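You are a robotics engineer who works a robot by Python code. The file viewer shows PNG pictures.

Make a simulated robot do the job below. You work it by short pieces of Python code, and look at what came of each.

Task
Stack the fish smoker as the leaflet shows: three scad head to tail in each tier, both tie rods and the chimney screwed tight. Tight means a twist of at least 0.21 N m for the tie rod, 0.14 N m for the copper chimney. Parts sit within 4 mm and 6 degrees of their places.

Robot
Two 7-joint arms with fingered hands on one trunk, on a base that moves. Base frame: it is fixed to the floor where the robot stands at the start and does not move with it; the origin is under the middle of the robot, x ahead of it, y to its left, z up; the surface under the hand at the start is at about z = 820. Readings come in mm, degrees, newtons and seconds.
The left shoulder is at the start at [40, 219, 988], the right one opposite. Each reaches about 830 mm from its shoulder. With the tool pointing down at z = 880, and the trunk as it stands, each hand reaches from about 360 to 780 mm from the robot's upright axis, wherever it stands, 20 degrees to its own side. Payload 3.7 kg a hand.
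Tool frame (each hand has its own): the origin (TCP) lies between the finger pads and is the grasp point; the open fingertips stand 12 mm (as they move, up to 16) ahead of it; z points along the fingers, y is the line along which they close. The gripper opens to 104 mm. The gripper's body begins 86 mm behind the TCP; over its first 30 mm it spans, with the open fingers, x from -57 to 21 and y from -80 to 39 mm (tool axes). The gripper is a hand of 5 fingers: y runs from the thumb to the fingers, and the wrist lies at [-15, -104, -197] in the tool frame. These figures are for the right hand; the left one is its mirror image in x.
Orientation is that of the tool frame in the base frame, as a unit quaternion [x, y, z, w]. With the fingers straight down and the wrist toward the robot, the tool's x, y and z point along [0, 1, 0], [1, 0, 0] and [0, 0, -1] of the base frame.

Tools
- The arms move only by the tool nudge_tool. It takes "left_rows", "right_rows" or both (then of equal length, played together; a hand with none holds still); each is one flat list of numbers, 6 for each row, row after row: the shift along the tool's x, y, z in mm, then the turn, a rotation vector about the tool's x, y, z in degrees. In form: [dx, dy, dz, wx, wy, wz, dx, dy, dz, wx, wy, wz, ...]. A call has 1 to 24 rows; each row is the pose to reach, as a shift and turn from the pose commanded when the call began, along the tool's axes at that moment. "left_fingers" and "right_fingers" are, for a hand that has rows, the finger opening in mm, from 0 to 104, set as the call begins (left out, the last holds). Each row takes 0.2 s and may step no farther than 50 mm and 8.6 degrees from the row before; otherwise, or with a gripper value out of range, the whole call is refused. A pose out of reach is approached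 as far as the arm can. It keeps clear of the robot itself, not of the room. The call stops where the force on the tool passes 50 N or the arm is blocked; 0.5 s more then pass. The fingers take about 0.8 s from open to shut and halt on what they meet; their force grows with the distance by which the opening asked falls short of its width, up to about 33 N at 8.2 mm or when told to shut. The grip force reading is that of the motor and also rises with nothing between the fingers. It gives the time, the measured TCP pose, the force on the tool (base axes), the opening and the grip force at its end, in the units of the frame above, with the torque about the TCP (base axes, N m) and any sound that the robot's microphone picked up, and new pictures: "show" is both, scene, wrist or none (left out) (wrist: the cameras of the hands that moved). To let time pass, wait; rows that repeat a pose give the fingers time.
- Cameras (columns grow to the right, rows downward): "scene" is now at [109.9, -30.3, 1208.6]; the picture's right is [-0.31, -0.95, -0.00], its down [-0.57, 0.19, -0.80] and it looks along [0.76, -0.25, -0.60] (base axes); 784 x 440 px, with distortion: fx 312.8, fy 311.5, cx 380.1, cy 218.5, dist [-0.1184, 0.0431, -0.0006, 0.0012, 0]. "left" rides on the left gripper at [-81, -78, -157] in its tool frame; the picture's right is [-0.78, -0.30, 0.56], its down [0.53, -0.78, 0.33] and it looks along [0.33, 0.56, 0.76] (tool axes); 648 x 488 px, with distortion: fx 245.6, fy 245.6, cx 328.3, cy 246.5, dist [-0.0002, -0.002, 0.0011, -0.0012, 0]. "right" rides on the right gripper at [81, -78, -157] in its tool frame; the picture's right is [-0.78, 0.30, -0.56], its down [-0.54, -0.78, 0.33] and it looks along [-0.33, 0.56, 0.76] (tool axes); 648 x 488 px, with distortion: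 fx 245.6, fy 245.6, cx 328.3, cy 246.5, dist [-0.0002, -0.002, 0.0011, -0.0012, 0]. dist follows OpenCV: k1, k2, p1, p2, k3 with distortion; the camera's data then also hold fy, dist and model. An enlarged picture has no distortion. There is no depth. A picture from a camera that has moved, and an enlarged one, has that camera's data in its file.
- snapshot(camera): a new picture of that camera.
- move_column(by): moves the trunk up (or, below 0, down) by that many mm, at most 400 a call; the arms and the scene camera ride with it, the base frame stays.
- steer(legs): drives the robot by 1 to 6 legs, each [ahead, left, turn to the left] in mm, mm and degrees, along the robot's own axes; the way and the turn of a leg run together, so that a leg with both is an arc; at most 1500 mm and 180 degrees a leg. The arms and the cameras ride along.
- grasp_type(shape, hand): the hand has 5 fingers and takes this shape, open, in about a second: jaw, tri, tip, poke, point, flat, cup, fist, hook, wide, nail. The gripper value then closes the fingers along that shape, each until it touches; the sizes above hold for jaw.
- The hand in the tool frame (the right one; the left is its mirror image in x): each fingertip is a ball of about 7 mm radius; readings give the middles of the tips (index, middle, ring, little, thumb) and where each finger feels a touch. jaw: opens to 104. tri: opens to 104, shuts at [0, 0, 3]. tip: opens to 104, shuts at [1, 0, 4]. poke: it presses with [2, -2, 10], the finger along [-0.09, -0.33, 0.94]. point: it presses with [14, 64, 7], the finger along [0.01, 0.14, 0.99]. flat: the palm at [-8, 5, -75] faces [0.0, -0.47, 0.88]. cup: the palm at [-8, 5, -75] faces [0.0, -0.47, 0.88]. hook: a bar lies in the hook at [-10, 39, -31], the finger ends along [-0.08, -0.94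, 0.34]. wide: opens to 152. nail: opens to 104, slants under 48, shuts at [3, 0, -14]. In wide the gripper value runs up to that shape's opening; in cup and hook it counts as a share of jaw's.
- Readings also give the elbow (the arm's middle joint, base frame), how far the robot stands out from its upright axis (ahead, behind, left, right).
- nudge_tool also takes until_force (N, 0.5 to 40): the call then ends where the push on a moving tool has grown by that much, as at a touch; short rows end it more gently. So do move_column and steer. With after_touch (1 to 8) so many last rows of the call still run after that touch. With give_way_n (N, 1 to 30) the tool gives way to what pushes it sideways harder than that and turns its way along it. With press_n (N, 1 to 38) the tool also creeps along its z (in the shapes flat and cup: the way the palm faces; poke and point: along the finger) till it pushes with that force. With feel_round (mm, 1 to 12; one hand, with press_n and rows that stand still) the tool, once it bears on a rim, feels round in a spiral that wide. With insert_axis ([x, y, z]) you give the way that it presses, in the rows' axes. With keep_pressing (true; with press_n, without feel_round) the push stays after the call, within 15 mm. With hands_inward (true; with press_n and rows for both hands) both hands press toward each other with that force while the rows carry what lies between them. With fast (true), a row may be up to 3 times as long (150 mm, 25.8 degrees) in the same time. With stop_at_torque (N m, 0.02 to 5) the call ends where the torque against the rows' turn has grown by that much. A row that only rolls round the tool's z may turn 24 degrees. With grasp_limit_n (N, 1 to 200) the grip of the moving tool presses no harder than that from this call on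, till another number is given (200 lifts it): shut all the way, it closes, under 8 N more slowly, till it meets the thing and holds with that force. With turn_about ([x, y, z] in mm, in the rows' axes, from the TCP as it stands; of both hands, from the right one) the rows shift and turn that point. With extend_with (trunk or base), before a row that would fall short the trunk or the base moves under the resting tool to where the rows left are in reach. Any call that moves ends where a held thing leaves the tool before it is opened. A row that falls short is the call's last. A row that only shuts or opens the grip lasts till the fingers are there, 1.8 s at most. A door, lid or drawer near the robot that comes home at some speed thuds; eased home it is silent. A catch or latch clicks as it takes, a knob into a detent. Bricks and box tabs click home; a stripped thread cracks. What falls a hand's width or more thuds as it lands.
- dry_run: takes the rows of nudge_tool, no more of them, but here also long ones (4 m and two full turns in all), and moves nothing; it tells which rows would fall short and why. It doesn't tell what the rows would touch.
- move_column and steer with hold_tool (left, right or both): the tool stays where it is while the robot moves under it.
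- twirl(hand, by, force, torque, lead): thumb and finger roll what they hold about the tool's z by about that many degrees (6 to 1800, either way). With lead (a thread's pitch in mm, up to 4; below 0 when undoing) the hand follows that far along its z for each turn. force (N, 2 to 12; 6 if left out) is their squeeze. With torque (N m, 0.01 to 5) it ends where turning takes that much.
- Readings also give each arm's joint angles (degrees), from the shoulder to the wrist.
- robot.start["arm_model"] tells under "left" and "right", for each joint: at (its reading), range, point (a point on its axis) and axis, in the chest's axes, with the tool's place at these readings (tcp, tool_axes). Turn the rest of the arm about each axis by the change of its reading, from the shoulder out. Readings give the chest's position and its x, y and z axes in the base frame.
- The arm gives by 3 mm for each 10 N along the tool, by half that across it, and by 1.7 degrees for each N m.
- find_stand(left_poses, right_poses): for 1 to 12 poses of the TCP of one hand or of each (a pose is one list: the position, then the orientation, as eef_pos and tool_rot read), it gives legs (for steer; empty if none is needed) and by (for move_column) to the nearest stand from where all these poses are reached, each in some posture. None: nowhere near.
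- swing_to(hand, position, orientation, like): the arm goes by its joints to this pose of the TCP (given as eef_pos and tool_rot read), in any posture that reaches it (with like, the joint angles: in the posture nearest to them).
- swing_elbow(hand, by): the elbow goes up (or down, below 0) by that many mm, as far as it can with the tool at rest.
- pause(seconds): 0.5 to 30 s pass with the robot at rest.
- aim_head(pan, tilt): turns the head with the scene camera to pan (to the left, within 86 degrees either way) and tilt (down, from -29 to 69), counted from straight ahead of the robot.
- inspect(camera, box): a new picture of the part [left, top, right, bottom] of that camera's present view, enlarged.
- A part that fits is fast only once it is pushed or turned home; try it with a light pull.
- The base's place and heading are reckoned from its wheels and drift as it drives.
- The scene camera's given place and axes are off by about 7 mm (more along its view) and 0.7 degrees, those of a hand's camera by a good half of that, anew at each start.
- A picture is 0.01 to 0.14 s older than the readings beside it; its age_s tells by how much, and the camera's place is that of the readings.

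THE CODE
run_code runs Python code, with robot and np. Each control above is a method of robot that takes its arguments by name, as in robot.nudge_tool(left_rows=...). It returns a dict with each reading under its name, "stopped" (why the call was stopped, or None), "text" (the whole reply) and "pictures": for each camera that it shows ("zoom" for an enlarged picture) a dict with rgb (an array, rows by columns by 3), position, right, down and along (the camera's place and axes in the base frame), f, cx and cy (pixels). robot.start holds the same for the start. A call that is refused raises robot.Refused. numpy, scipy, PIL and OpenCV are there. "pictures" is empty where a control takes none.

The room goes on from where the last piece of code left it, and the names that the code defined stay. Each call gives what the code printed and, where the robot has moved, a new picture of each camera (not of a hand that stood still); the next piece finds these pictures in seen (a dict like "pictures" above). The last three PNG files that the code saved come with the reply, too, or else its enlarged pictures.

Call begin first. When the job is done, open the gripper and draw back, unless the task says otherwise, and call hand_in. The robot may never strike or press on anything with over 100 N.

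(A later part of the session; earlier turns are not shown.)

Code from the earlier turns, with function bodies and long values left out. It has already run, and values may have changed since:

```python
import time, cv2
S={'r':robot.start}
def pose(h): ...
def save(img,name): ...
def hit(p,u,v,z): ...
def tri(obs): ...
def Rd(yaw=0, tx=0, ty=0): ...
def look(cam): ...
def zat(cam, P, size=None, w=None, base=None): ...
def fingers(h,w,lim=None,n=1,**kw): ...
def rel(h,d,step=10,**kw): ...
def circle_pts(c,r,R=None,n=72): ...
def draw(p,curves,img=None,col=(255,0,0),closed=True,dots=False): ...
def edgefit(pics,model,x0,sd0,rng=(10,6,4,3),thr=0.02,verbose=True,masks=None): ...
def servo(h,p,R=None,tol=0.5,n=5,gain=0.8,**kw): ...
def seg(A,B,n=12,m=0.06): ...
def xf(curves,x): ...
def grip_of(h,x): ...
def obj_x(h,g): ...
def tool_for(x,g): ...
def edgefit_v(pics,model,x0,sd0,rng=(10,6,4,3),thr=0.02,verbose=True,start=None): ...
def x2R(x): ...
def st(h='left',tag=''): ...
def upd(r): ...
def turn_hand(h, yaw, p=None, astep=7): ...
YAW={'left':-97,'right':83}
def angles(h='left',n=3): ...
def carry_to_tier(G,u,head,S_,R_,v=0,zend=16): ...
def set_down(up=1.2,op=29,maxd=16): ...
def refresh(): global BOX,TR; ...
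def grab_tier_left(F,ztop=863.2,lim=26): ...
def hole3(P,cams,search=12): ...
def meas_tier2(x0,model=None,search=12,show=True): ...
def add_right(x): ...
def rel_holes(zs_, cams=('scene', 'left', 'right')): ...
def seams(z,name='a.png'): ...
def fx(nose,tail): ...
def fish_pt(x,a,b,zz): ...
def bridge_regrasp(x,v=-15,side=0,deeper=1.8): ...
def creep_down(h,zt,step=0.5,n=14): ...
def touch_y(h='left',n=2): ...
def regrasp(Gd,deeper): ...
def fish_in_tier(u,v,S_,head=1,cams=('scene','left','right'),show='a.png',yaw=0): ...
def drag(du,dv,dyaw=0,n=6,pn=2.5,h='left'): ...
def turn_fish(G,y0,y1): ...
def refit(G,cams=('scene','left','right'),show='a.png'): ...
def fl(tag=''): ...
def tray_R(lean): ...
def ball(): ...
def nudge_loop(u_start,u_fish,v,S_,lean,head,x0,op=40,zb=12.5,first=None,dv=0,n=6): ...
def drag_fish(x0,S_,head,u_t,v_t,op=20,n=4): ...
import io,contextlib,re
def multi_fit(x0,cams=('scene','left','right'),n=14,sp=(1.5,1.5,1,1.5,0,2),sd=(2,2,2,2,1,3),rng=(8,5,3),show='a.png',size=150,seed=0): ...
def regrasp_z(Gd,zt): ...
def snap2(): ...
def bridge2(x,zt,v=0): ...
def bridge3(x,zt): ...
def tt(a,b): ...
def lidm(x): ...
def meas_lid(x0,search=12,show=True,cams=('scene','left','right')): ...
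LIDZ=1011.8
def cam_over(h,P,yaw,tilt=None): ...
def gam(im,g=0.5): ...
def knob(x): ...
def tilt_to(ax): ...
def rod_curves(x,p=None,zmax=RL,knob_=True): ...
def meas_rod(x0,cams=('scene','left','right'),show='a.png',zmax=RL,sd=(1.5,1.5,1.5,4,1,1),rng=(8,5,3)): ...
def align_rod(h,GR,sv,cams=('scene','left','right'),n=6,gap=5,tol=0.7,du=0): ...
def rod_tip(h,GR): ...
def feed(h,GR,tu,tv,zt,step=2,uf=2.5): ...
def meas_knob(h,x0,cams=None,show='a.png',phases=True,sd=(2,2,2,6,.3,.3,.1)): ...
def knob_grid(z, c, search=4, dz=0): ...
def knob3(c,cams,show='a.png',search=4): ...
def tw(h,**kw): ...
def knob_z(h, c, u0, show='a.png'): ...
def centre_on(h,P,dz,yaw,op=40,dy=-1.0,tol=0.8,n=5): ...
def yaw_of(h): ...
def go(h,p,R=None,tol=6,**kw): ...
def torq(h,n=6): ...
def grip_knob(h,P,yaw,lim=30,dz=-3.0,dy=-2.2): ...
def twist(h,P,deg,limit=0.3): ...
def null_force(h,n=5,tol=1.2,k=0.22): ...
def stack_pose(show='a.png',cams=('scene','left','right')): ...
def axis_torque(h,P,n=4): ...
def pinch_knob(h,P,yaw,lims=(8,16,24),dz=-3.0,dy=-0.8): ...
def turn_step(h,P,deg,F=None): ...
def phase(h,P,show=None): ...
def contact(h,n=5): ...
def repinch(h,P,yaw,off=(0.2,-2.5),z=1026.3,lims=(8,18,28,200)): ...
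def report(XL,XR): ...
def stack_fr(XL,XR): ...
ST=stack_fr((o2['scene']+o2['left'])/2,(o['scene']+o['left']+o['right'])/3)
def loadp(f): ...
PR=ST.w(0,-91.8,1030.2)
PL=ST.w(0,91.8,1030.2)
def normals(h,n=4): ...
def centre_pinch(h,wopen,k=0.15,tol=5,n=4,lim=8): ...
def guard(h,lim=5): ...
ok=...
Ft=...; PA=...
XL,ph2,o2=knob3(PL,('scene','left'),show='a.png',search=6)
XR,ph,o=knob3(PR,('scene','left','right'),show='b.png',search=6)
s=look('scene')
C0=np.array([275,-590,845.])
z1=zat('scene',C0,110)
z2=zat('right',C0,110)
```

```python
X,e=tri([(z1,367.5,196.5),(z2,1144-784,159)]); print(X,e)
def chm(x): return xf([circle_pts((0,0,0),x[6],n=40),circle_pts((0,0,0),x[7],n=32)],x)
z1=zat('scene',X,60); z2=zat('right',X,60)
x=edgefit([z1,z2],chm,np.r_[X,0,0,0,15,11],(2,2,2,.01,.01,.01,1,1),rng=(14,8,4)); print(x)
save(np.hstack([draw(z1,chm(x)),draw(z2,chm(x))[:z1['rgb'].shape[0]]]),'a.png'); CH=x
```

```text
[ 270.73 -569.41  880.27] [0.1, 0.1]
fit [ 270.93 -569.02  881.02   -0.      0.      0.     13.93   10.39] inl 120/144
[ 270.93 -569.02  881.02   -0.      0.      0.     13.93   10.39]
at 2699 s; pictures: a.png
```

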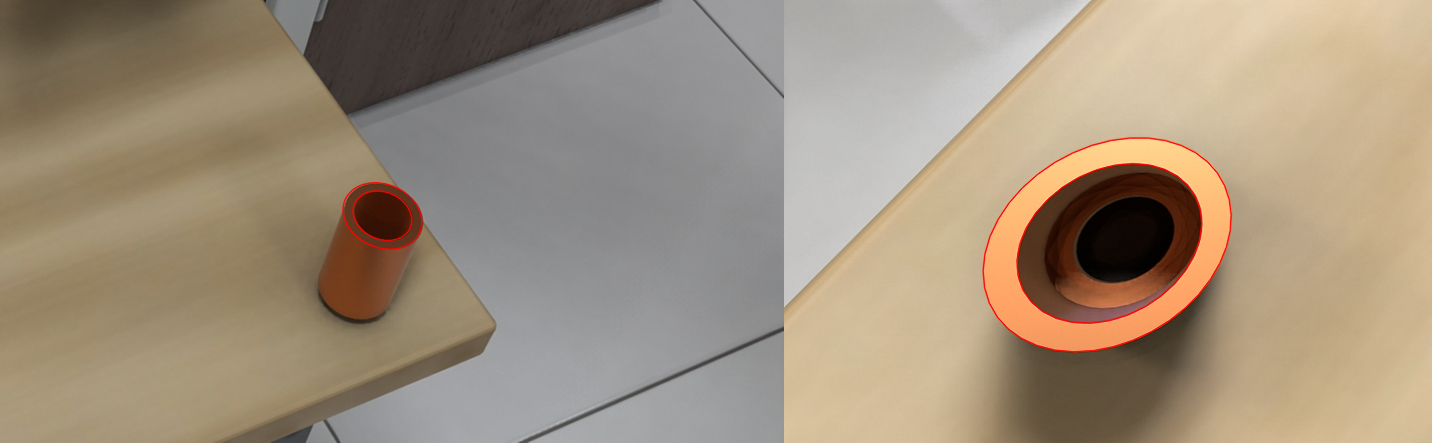

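```python
r=upd(robot.grasp_type(shape='tri',hand='right')); fingers('right',50,lim=200)
R=Rd(90); go('right',CH[:3]+[0,0,60],R); go('right',CH[:3]-R.apply([-2.5,-1,0])+[0,0,22],R,step=10,until_force=3); upd(robot.pause(seconds=0.5))
z1=zat('scene',CH[:3]-[0,0,15],100); z2=zat('right',CH[:3]-[0,0,15],100)
save(np.hstack([draw(z1,chm(CH)),draw(z2,chm(CH))[:z1['rgb'].shape[0]]]),'a.png'); print(S['r']['right_joint angles'])
```

```text
right w 49.1 gf 0.1 F [1.0, 0.0, 0.7] p [361.3, -480.6, 996.0] tips [[9.0, 31.5, 3.4], [-8.8, 32.3, 4.2], [-24.7, -6.7, -54.7], [-35.9, -8.1, -62.1], [-0.2, -31.6, 3.4]] [] None
right at [ 274.6 -569.5  943.6] err [ 3.67 -0.48  2.58] ang 0.26 q [93.3, 92.0, -110.2, 106.6, -56.2, 68.0, 92.1] F [0.0, -0.3, -0.2]
right at [ 265.2 -568.2  903.2] err [-3.23 -0.18  0.18] ang 0.26 q [88.5, 90.8, -113.4, 105.8, -56.2, 60.8, 87.8] F [-0.6, -0.1, 0.2]
[88.4, 90.8, -113.4, 105.7, -56.1, 60.8, 87.8]
at 2706 s; pictures: scene, right, a.png
```

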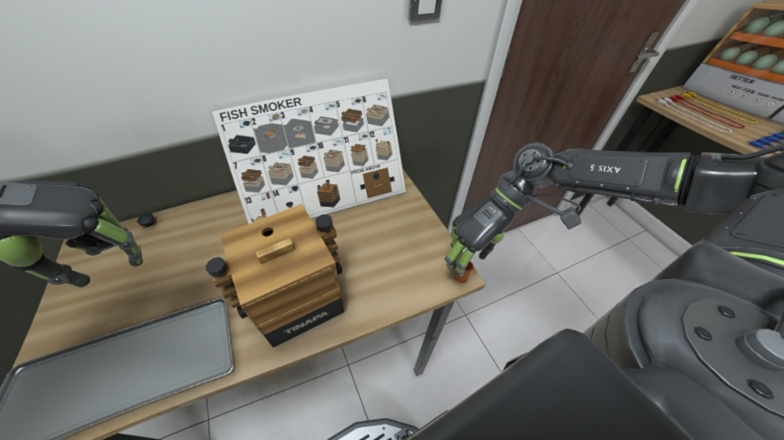

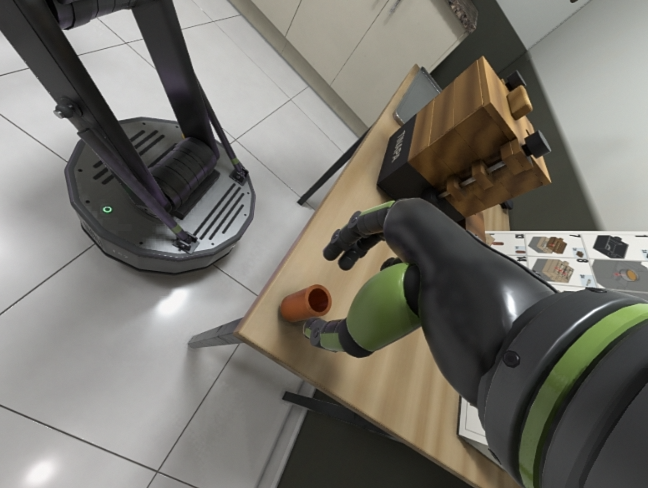

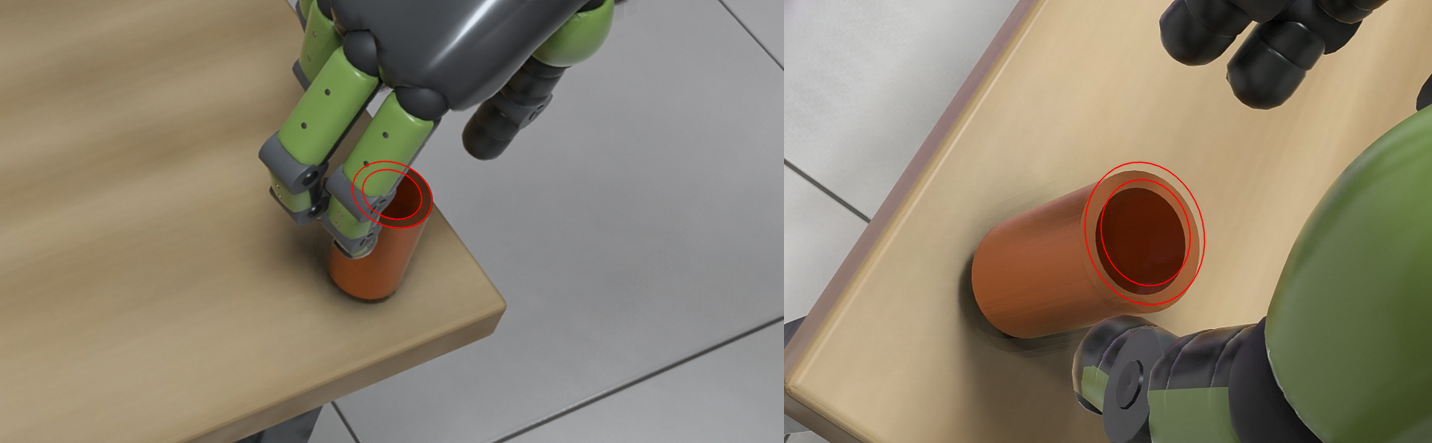

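```python
CL=50.
def ch_curves(x,p,L=None,top=True,stub=False):
    L=L or CL; R=x2R(x); c=np.array(x[:3]); d=R.inv().apply(np.array(p['position'])-c); dh=np.hypot(d[0],d[1]); a0=np.arctan2(d[1],d[0]); al=np.arccos(min(1,14/dh)); out=[]
    for sg in (1,-1):
        n=np.array([np.cos(a0+sg*al),np.sin(a0+sg*al),0]); out.append(seg(13.95*n+[0,0,-3],13.95*n+[0,0,-L+2],14,.0))
    a=a0+np.linspace(-1,1,16)*al*.9; out.append(np.c_[13.95*np.cos(a),13.95*np.sin(a),np.full(16,-L)])
    if top: out+=[circle_pts((0,0,0),13.95,n=32),circle_pts((0,0,0),10.4,n=28)]
    return [R.apply(C)+c for C in out]
z2=zat('right',CH[:3]-[0,0,15],70)
x=edgefit_v([z2],lambda x,p:ch_curves(x,p,x[6]),np.r_[CH[:3]+[0,-1,-1],0,0,0,50],(2,2,1.5,.01,.01,.01,3),rng=(12,7,4),thr=0.012); print(x)
save(draw(z2,ch_curves(x,z2,x[6]),closed=False),'a.png'); CH2=x
```

```text
fit [ 271.15 -570.59  879.75    0.     -0.     -0.     49.94] inl 97/104
[ 271.15 -570.59  879.75    0.     -0.     -0.     49.94]
at 2706 s; pictures: a.png
```

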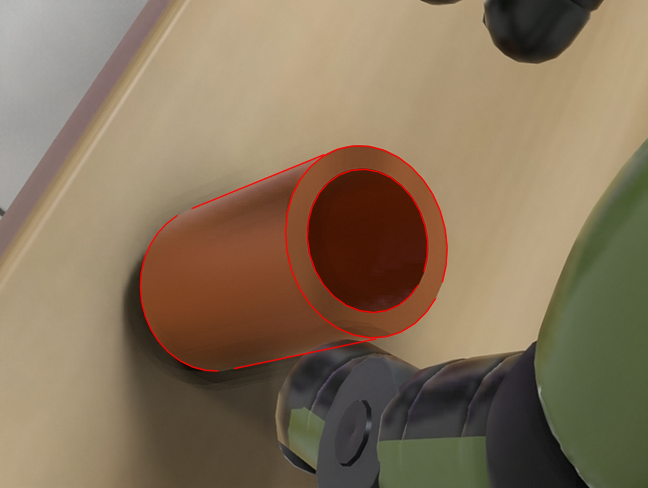

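```python
R=Rd(90); c=CH2[:3]-R.apply([0,0,0])
servo('right',c+[0,0,20],R,tol=1,n=3)
go('right',c+[0,0,-3],R,step=3,until_force=1.5); servo('right',c+[0,0,-7],R,tol=0.7,n=6,until_force=1.5); upd(robot.pause(seconds=0.5))
z2=zat('right',CH2[:3]-[0,0,15],70)
x=edgefit_v([z2],ch_curves,CH2[:6],(2,2,1,.01,.01,.01),rng=(12,7,4),thr=0.012); p,R_=pose('right'); print('in tool',R_.inv().apply(x[:3]-p))
z1=zat('scene',CH[:3]-[0,0,15],100)
save(np.hstack([z1['rgb'],draw(z2,ch_curves(x,z2),closed=False)[:443]]),'a.png'); st('right')
```

```text
right servo n=2 err [-0.65 -0.91  0.85] ang 0.28
right servo n=5 err [ 0.15 -0.21  0.55] ang 0.43
fit [ 270.64 -569.61  879.04    0.     -0.     -0.  ] inl 99/104
in tool [ 0.55  1.43 -5.94]
 t=2714.4 p [271.2, -571.0, 873.1] w 49.0 gf 0.0 F [-0.11, -0.26, 0.04] tips [[9.0, 31.5, 3.4], [-8.8, 32.3, 4.2], [0.3, -33.4, 2.4]] touch None
at 2714 s; pictures: scene, right, a.png
```

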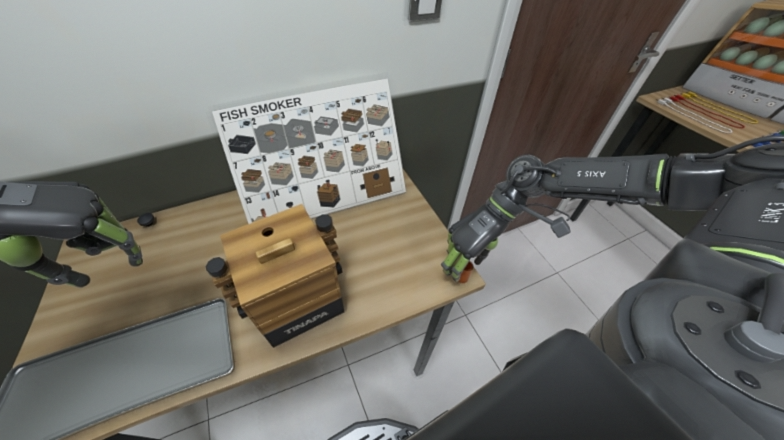

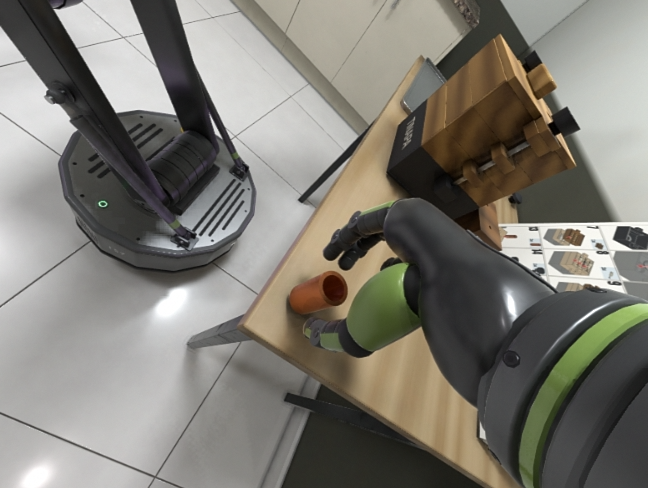

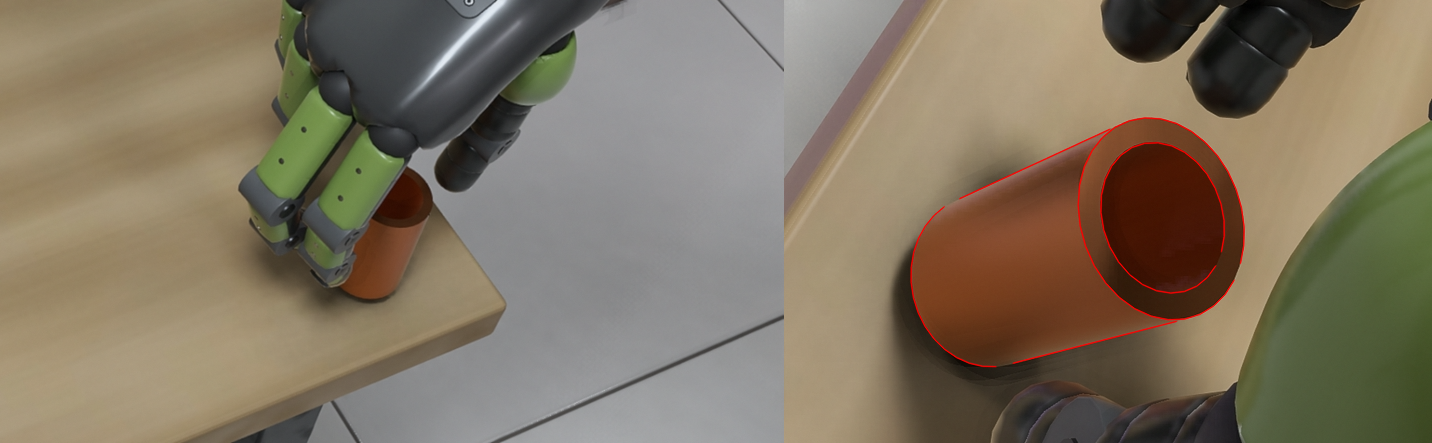

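```python
fingers('right',36,lim=200); fingers('right',0,lim=5,n=4); st('right')
upd(robot.nudge_tool(right_rows=[0.]*6*3,right_fingers=0,grasp_limit_n=11)); st('right')
rel('right',[0,0,30],step=5); upd(robot.pause(seconds=0.5)); st('right')
def meas_ch(x0,cams=('scene','right'),show='a.png',sd=(1.5,1.5,1.5,.01,2,2),rng=(10,6,3),size=85):
    x0=np.array(x0,float); c=x0[:3]+x2R(x0).apply([0,0,-28]); zs=[zat(k,c,size) for k in cams]; zs=[z for z in zs if z is not None]
    x=edgefit_v(zs,ch_curves,x0,sd,rng=rng,thr=0.012)
    t=x[:3]+x2R(x).apply([0,0,-58]); a=ST.R.inv().apply(x2R(x).apply([0,0,1])); print('top',ST.l(x[:3]),'tip',ST.l(t),'lean u,v',np.degrees(a[:2]))
    if show: save(np.hstack([cv2.resize(draw(z,ch_curves(x,z),closed=False),None,fx=380/z['rgb'].shape[0],fy=380/z['rgb'].shape[0],interpolation=cv2.INTER_AREA) for z in zs]),show)
    return x
p,R_=pose('right'); x0=np.r_[p+R_.apply([0.3,0.5,-6]),0,0,0]
x=meas_ch(x0,sd=(1.5,1.5,1.5,.01,4,4)); GC=grip_of('right',x); print(GC[0])
```

```text
right w 33.8 gf 0.0 F [0.4, 0.8, 0.3] p [271.2, -571.0, 873.2] tips [[9.1, 23.5, 3.8], [-9.2, 24.1, 3.6], [-25.2, -6.7, -56.9], [-36.5, -7.7, -61.4], [-0.7, -23.4, 3.3]] [] None
right w 18.6 gf 5.0 F [0.0, -0.2, 2.8] p [271.2, -570.8, 873.0] tips [[9.1, 16.6, 4.9], [-9.4, 16.0, 4.1], [-25.7, -6.2, -62.1], [-36.3, -6.8, -67.4], [-0.4, -20.2, 2.7]] ['right_touch: [[5.1, 11.7, 3.6], [-5.9, 10.6, 4.3], -, -, [0.3, -15.6, 3.4]]'] None
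 t=2717.5 p [271.2, -570.8, 873.0] w 18.6 gf 5.0 F [-0.03, -0.04, 0.79] tips [[9.1, 16.6, 4.9], [-9.4, 16.0, 4.1], [-0.4, -20.2, 2.7]] touch [[5.1, 11.7, 3.6], [-5.9, 10.6, 4.3], [0.3, -15.6, 3.4]] 
 t=2718.3 p [272.0, -570.6, 872.8] w 18.1 gf 11.0 F [0.13, -0.13, 1.57] tips [[10.4, 15.1, 4.0], [-8.0, 14.6, 3.8], [0.0, -19.1, 3.4]] touch [[6.3, 11.0, 4.0], [-5.9, 11.4, 3.9], [-0.2, -13.9, 2.8]] 
 t=2720.9 p [272.0, -568.7, 903.2] w 17.8 gf 10.9 F [-0.04, -0.11, -0.42] tips [[10.4, 15.1, 4.0], [-8.0, 14.6, 3.8], [0.0, -19.1, 3.4]] touch [[7.3, 11.1, 4.2], [-6.0, 11.0, 4.0], [1.1, -13.5, 2.5]] 
fit [ 270.44 -568.04  908.4     0.     -0.43   -0.19] inl 124/208
top [-132.16 -335.31  908.4 ] tip [-131.97 -335.74  850.4 ] lean u,v [-0.19  0.43]
[ 1.55  0.69 -5.2 ]
at 2721 s; pictures: scene, right, a.png
```

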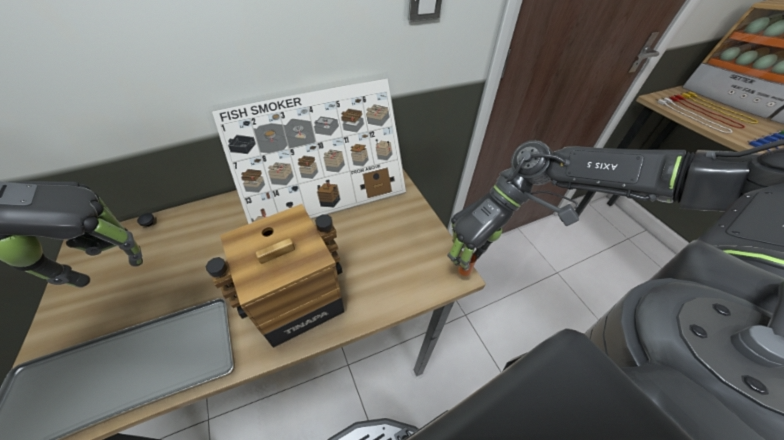

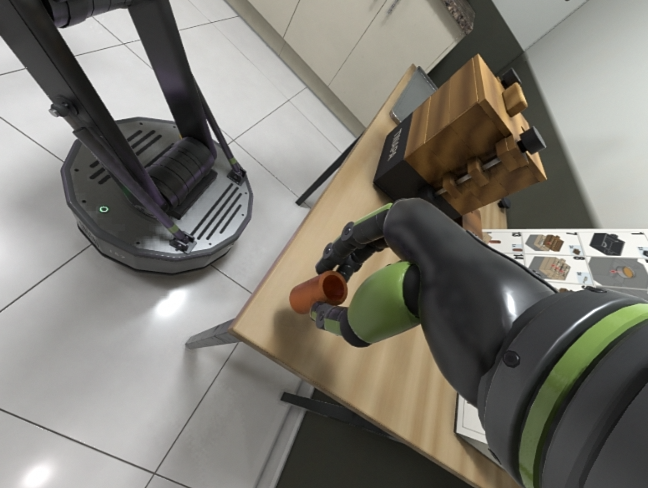

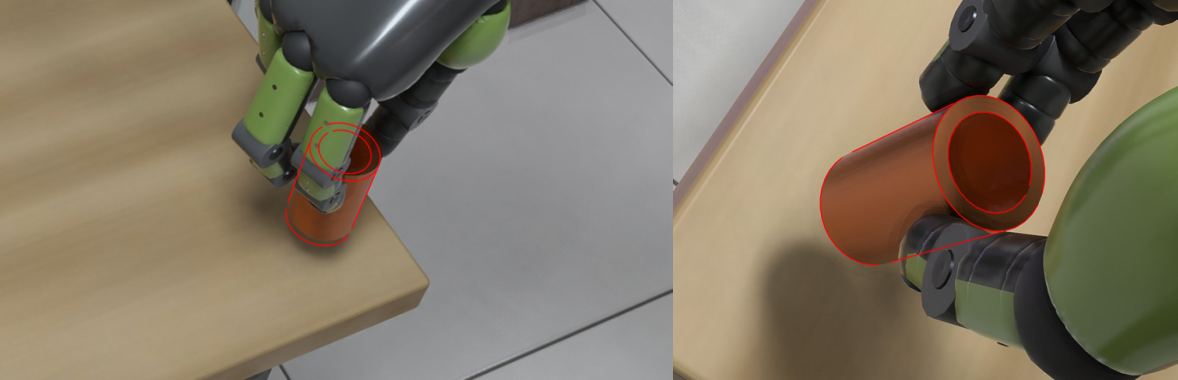

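```python
R=Rd(90)
go('right',[340,-490,930],R,step=15); go('right',[400,-440,1120],R,step=20); st('right')
r=upd(robot.aim_head(pan=-10,tilt=42))
HC=ST.w(41,0.5,LIDZ)
go('right',[HC[0],HC[1]-5,1115],R,step=15); 
go('left',ST.w(60,150,1000),Rd(-90,tx=0) ,step=20) if False else None
print(S['r']['left_joint angles'],S['r']['right_joint angles']); upd(robot.pause(seconds=0.5))
x=meas_ch(obj_x('right',GC),cams=('scene','left','right')); GC=grip_of('right',x); print(GC[0])
```

```text
t=2726.9 p [398.9, -440.2, 1119.7] w 17.9 gf 10.8 F [-0.7, -0.4, 0.0] tips [[10.4, 15.1, 4.0], [-8.0, 14.6, 3.8], [0.0, -19.1, 3.4]] touch [[7.1, 11.3, 3.4], [-6.3, 11.0, 4.3], [0.4, -14.1, 3.3]] 
[84.7, 52.5, -66.5, 105.0, 114.2, -79.6, -36.4] [107.1, 33.1, -100.7, 88.2, -51.3, 60.6, 137.1]
fit [ 441.35 -235.94 1118.15    0.35   -2.04   -0.55] inl 79/312
top [  38.96   -3.32 1118.15] tip [  39.53   -5.38 1060.19] lean u,v [-0.56  2.04]
[ 0.8   0.95 -5.04]
at 2733 s; pictures: scene, right, a.png
```

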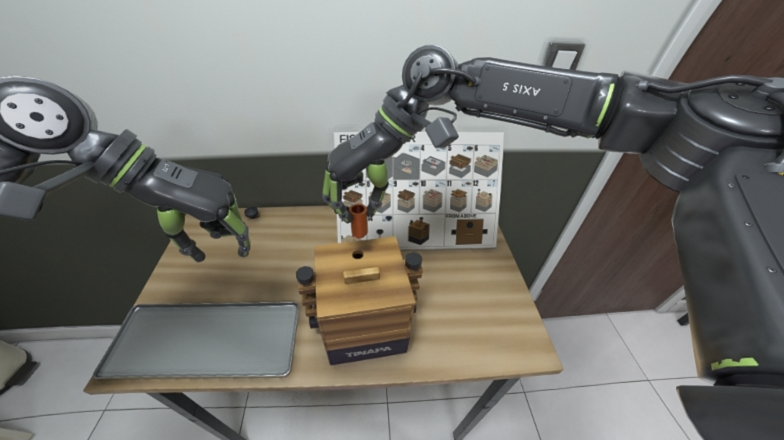

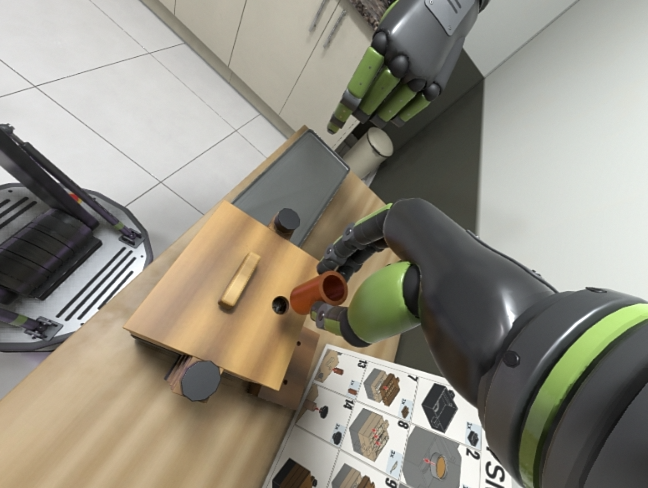

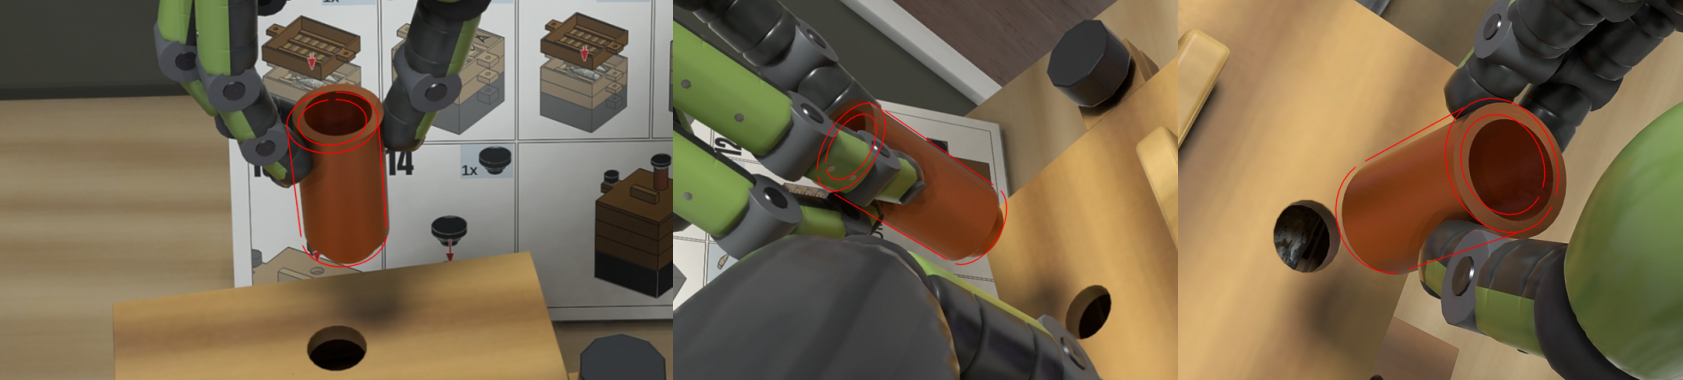

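```python
Rl=Rd(-62,tx=-20); pl=np.array([500,-40,950.])
print('cam',pl+Rl.apply([-81,-78,-157]),'look',Rl.apply([0.33,0.56,0.76]),'wrist',pl+Rl.apply([15,-104,-197]))
d=Rl.inv().apply(HC+[0,0,15]-(pl+Rl.apply([-81,-78,-157]))); d/=np.linalg.norm(d); print(d@[-0.78,-0.30,0.56]/(d@[0.33,0.56,0.76])*245+328,d@[0.53,-0.78,0.33]/(d@[0.33,0.56,0.76])*245+246)
go('left',[480,-20,1060],Rd(-70,tx=-10)); go('left',pl,Rl,until_force=5)
go('right',[HC[0],HC[1]-0.5,1011.8+28+53],Rd(90),step=6,until_force=2); upd(robot.pause(seconds=0.5))
x=meas_ch(obj_x('right',GC),cams=('right',),sd=(1.5,1.5,1,.01,2,2),show='b.png'); GC=grip_of('right',x); print(GC[0])
save(zat('left',HC+[0,0,30],110)['rgb'],'a.png')
```

```text
cam [ 368.86   34.1  1070.85] look [ 0.66 -0.54 -0.52] wrist [ 435.73  112.82 1099.55]
384.15575409749675 49.12224445857109
left at [ 479.8  -18.  1056.1] err [-0.2  2.  -3.9] ang 0.18 q [73.2, 53.0, -65.7, 92.3, 107.5, -62.0, -38.3] F [-0.2, 0.3, -0.2]
fit [ 442.54 -231.1  1099.19    0.46   -4.62   -0.83] inl 50/104
top [  40.15    1.52 1099.19] tip [  41.03   -3.15 1041.39] lean u,v [-0.87  4.61]
[ 0.56  2.58 -5.7 ]
at 2742 s; pictures: scene, right, left, b.png, a.png
```

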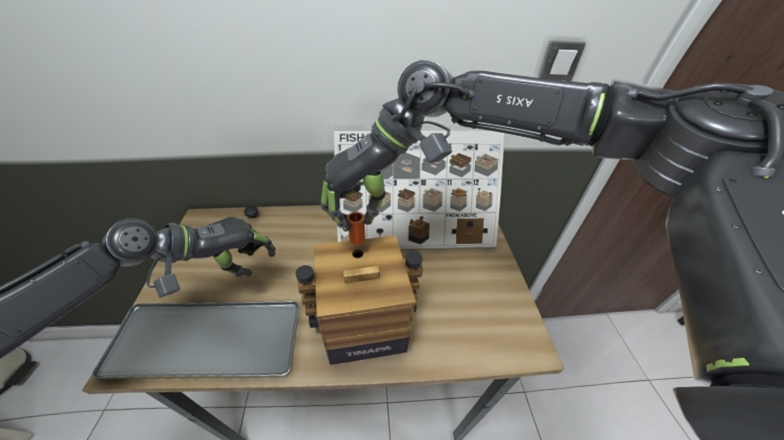

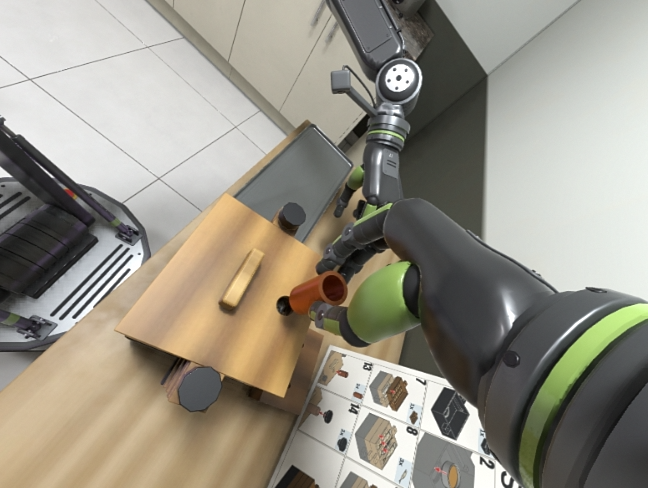

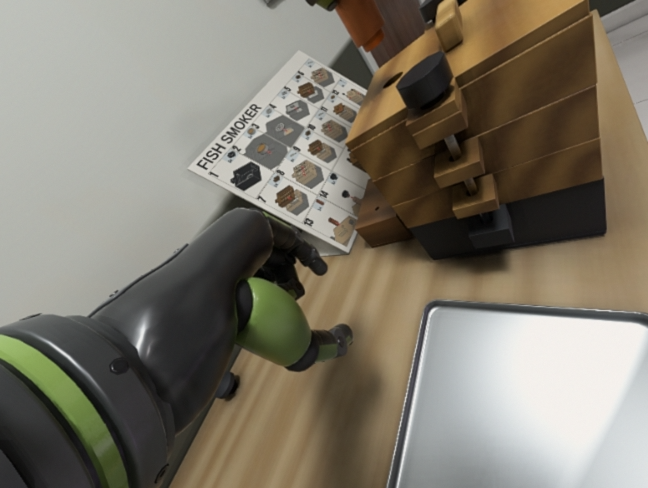

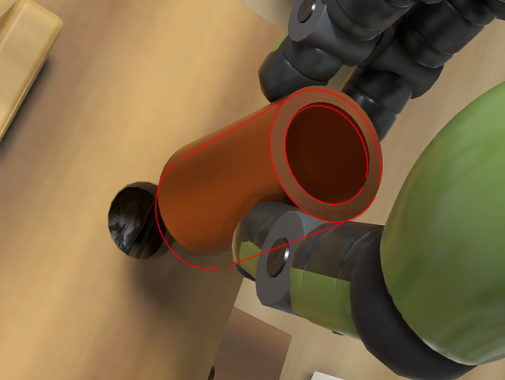

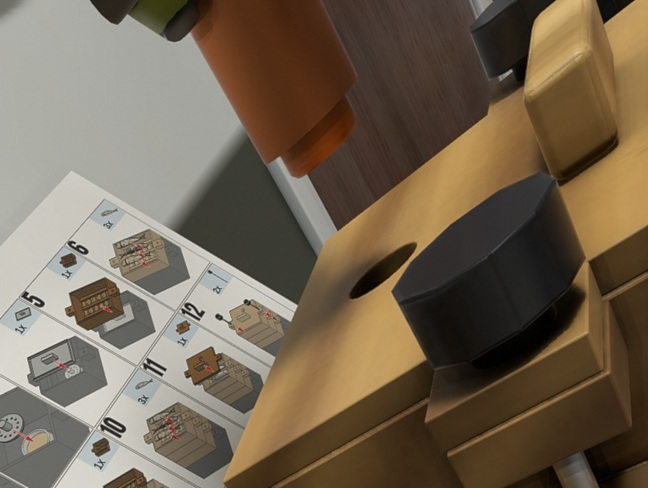

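```python
Rl=Rd(-72,tx=-28); go('left',[540,-50,965.],Rl,until_force=5); upd(robot.pause(seconds=0.5))
p,R_=pose('right'); GC=grip_of('right',np.r_[p+R_.apply([1.3,0.5,-5.2]),0,0,0])
def ch_curves2(x,p):
    out=ch_curves(x,p); R=x2R(x); c=np.array(x[:3]); d=R.inv().apply(np.array(p['position'])-c)
    if (d[2]+50)/np.hypot(d[0],d[1])<0.45:
        a0=np.arctan2(d[1],d[0]); C=[]
        for sg in (1,-1):
            n=np.array([np.cos(a0+sg*np.pi/2),np.sin(a0+sg*np.pi/2),0]); C.append(seg(10*n+[0,0,-53.5],10*n+[0,0,-57],4,.0))
        a=a0+np.linspace(-1.2,1.2,12); C.append(np.c_[10*np.cos(a),10*np.sin(a),np.full(12,-58)])
        out=out[:3]+[R.apply(c_)+c for c_ in C]
    return out
def per_cam(x0,cams,tilt_sd=1.0,show='a.png'):
    x0=np.array(x0,float); ims=[];res={}
    for k in cams:
        z=zat(k,(x0[:3]+HC)/2,115); b=io.StringIO()
        x=edgefit_v([z],ch_curves2,x0,(2,2,2,.01,tilt_sd,tilt_sd),rng=(12,7,4,3),thr=0.012,verbose=False); res[k]=(z,x)
        im=draw(z,ch_curves2(x,z),closed=False); ims.append(cv2.resize(im,None,fx=400/im.shape[0],fy=400/im.shape[0],interpolation=cv2.INTER_AREA))
        print(k,ST.l(x[:3]),'lean',np.degrees(x2R(x).apply([0,0,1])[:2]))
    if show: save(np.hstack(ims),show)
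    return res
res=per_cam(obj_x('right',GC),('scene','left','right'))
```

```text
scene [  41.93   -0.93 1100.09] lean [-0.1   1.01]
left [  40.82   -1.62 1099.48] lean [-0.05  0.26]
right [  39.95    1.14 1100.79] lean [-0.28  1.25]
at 2745 s; pictures: scene, left, a.png
```

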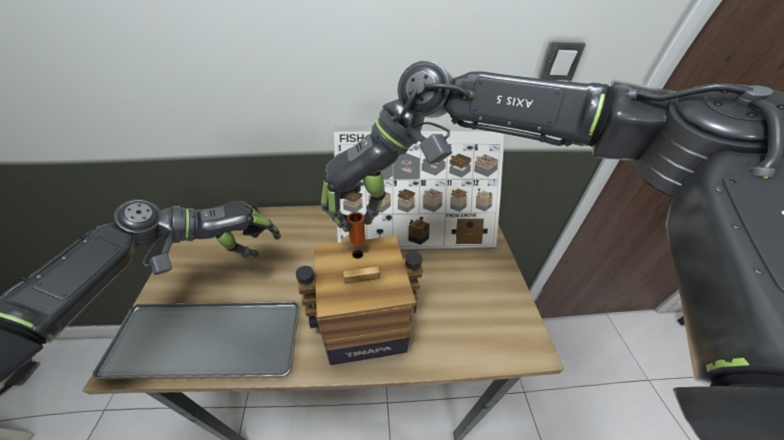

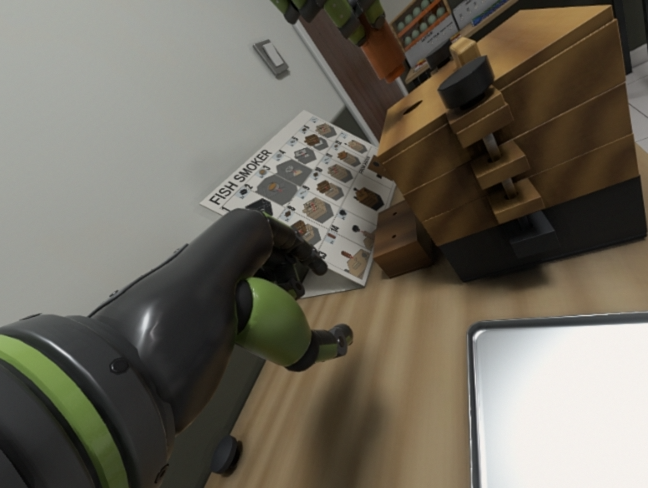

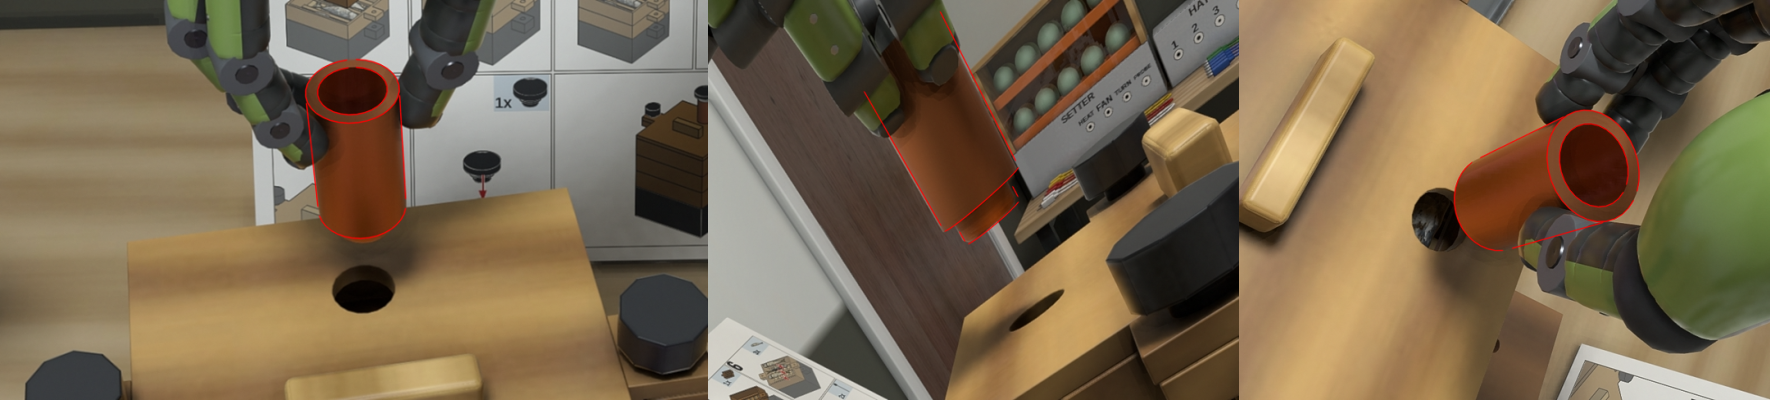

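```python
def diff_cam(res,Hc,r=10.4,depth=58,show='b.png'):
    A=[];B=[];ims=[]
    for k,(z,x) in res.items():
        t=x[:3]+x2R(x).apply([0,0,-depth])
        h=edgefit([z],lambda q:[circle_pts(q[:3],r,n=40)],Hc,(2,2,2),rng=(10,6,3),thr=0.04,verbose=False)
        rr=(t+h)/2-z['position']; rr/=np.linalg.norm(rr); Pm=np.eye(3)-np.outer(rr,rr)
        A.append(Pm); B.append(Pm@(h-t)); print('  ',k,'hole',ST.l(h),'tip',ST.l(t))
        im=draw(z,[circle_pts(h,r,n=40)]); ims.append(cv2.resize(im,None,fx=300/im.shape[0],fy=300/im.shape[0],interpolation=cv2.INTER_AREA))
    A=np.vstack(A);B=np.concatenate(B); d=np.linalg.lstsq(A,B,rcond=None)[0]; print('hole - tip',d,'res',np.round(A@d-B,1))
    if show: save(np.hstack(ims),show)
    return d
x=np.mean([res['scene'][1],res['right'][1]],0); x[4]=-1.1; x[5]=-0.15; GC=grip_of('right',x)
p,R_=tool_for([x[0],x[1]-1,x[2]-6,x[3],0,0],GC); RC=R_; servo('right',p,R_,tol=1,n=3,until_force=2); upd(robot.pause(seconds=0.5))
res=per_cam(obj_x('right',GC),('scene','left','right')); d=diff_cam(res,HC)
```

```text
right servo n=2 err [1.42 1.07 0.02] ang 0.16
scene [  41.18   -1.66 1095.09] lean [ 1.15 -0.46]
left [  39.55   -0.31 1094.29] lean [0.07 0.  ]
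right [  41.29   -0.85 1094.65] lean [ 1.4  -0.33]
   scene hole [  40.74   -0.55 1011.51] tip [  40.01   -1.19 1037.1 ]
   left hole [  41.57    0.83 1009.38] tip [  39.48   -0.31 1036.29]
   right hole [  41.19   -0.57 1011.64] tip [  39.86   -0.51 1036.67]
hole - tip [  2.07   0.62 -27.01] res [ 0.1  0.1  0.  -0.1 -0.  -0.   0.  -0.1 -0. ]
at 2748 s; pictures: scene, right, a.png, b.png
```

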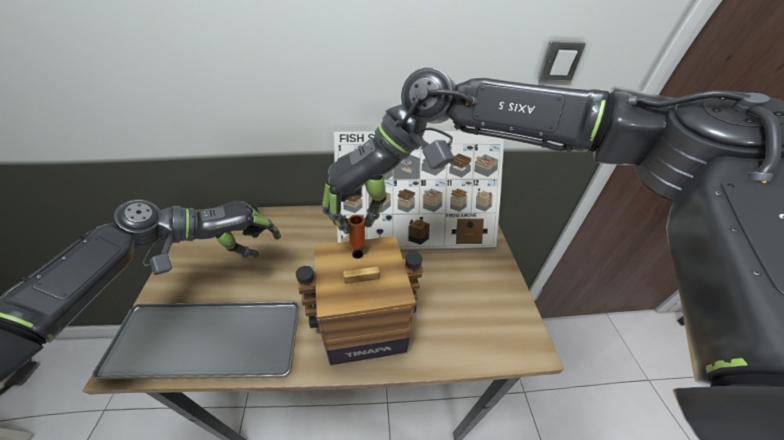

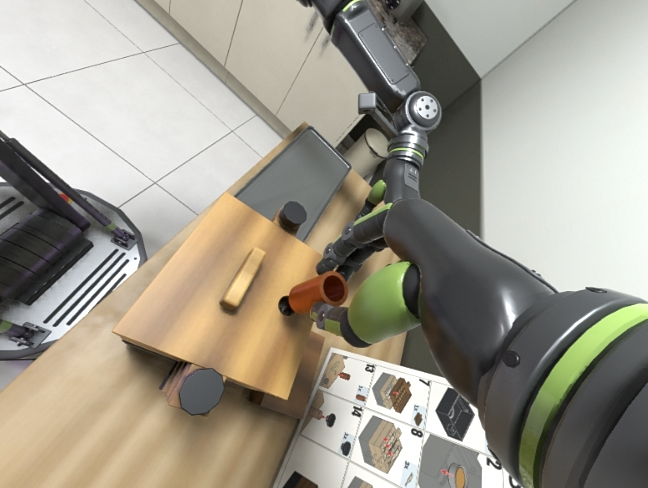

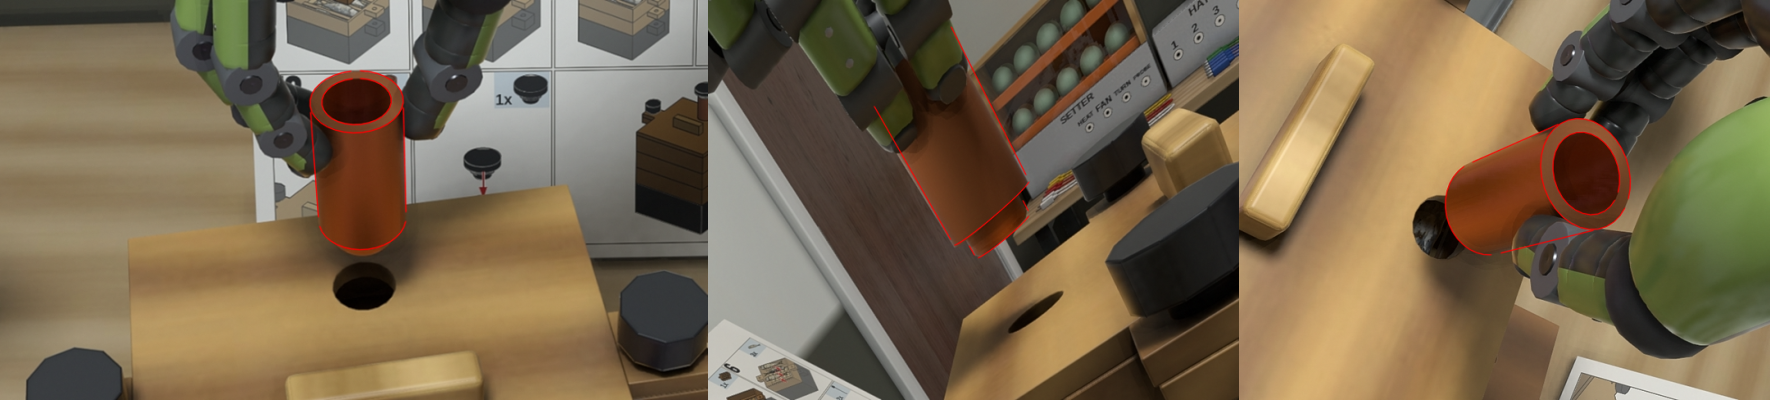

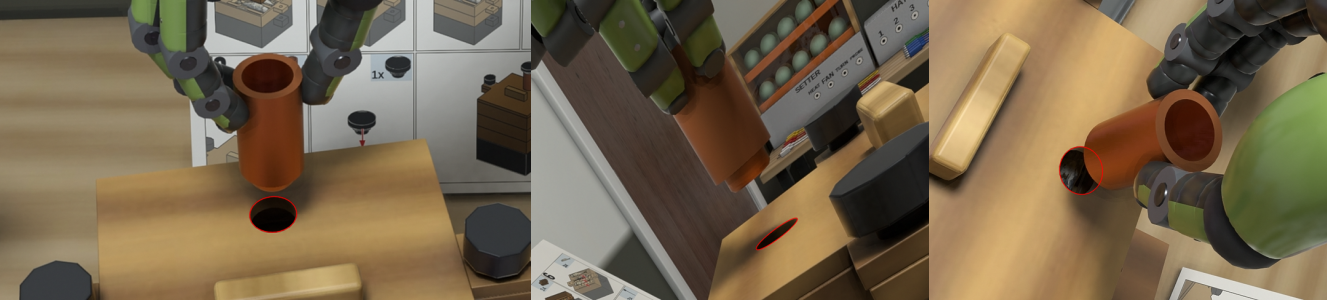

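```python
p0,_=pose('right'); PH=p0+d   # tool place with the stub's end level with the lid
go('right',PH+[0,0,8],RC,step=3,until_force=2); servo('right',PH+[0,0,5],RC,tol=0.5,n=6,until_force=2); upd(robot.pause(seconds=0.5))
res=per_cam(obj_x('right',GC),('scene','left'),tilt_sd=0.5); d=diff_cam(res,HC); print(pose('right')[0]-PH)
```

```text
right servo n=5 err [-0.27 -0.92 -1.39] ang 0.40
scene [  42.68   -1.56 1071.81] lean [ 0.34 -0.4 ]
left [  41.78   -1.05 1071.32] lean [ 0.04 -0.  ]
   scene hole [  40.6    -0.54 1011.53] tip [  42.33   -1.16 1013.82]
   left hole [  41.6     0.93 1009.39] tip [  41.74   -1.05 1013.32]
hole - tip [-0.    0.48 -4.26] res [ 0. -0.  0. -0.  0. -0.]
[-0.27 -0.82  3.81]
at 2754 s; pictures: scene, right, a.png, b.png
```

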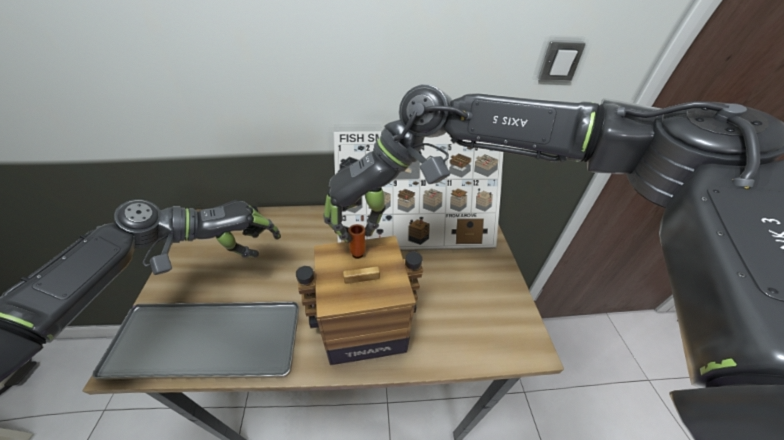

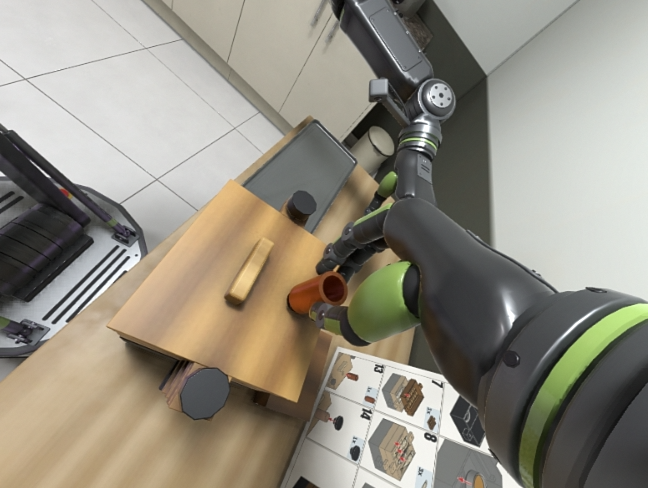

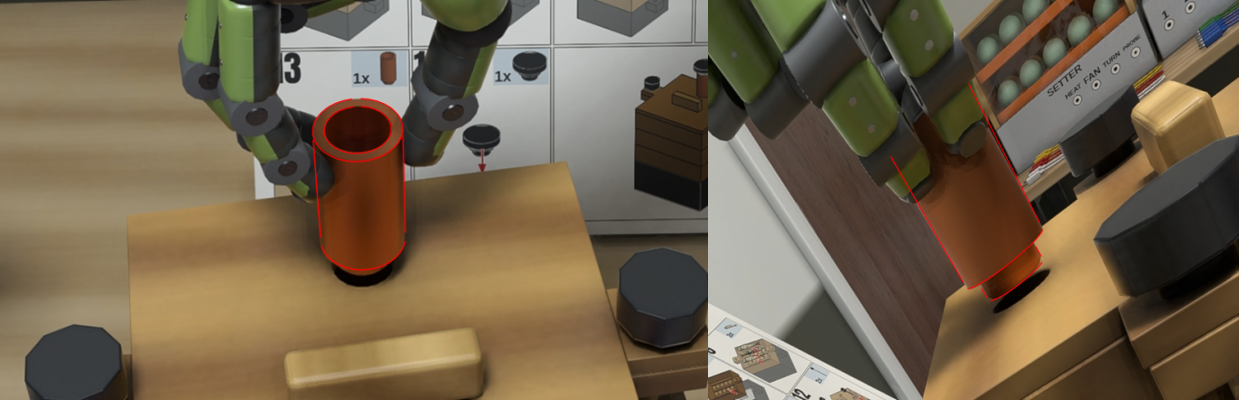

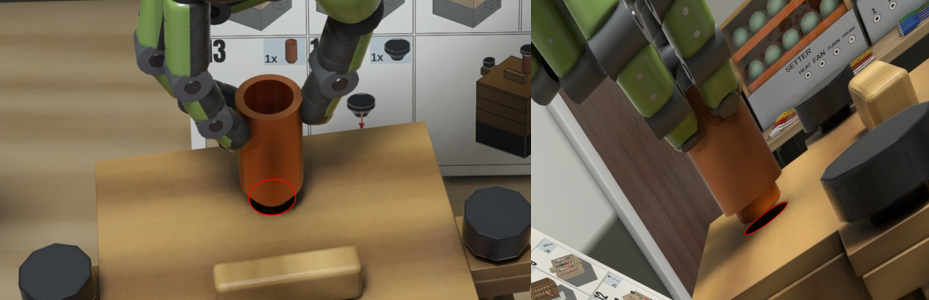

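```python
r=rel('right',[0,0.5,-9],step=1,until_force=2.5); upd(robot.pause(seconds=0.5)); st('right'); print(pose('right')[0]-PH,S['r']['right_wrist_torque'])
res=per_cam(obj_x('right',GC),('scene','left','right'),tilt_sd=1)
save(zat('left',HC+[0,0,8],45)['rgb'],'b.png')
```

```text
STOP stopped in row 9 (right hand): the force on the tool changed by as much as was asked; the commanded pose now lies on the row's line, as far along as the tool got
 t=2757.2 p [443.9, -232.9, 1059.2] w 16.1 gf 10.7 F [-1.27, 0.57, -0.6] tips [[8.8, 14.8, 5.0], [-9.2, 14.1, 4.3], [0.2, -18.6, 2.6]] touch [[5.9, 11.7, 5.6], [-5.4, 10.6, 3.7], [-0.4, -13.8, 2.3]] 
[-0.77  0.68 -1.99] [0.02, 0.02, 0.05]
scene [  42.11   -0.69 1065.9 ] lean [ 0.26 -0.04]
left [  41.15    0.98 1065.62] lean [ 0.07 -0.04]
right [  41.24    0.46 1065.32] lean [-0.09  0.24]
at 2757 s; pictures: scene, right, a.png, b.png
```

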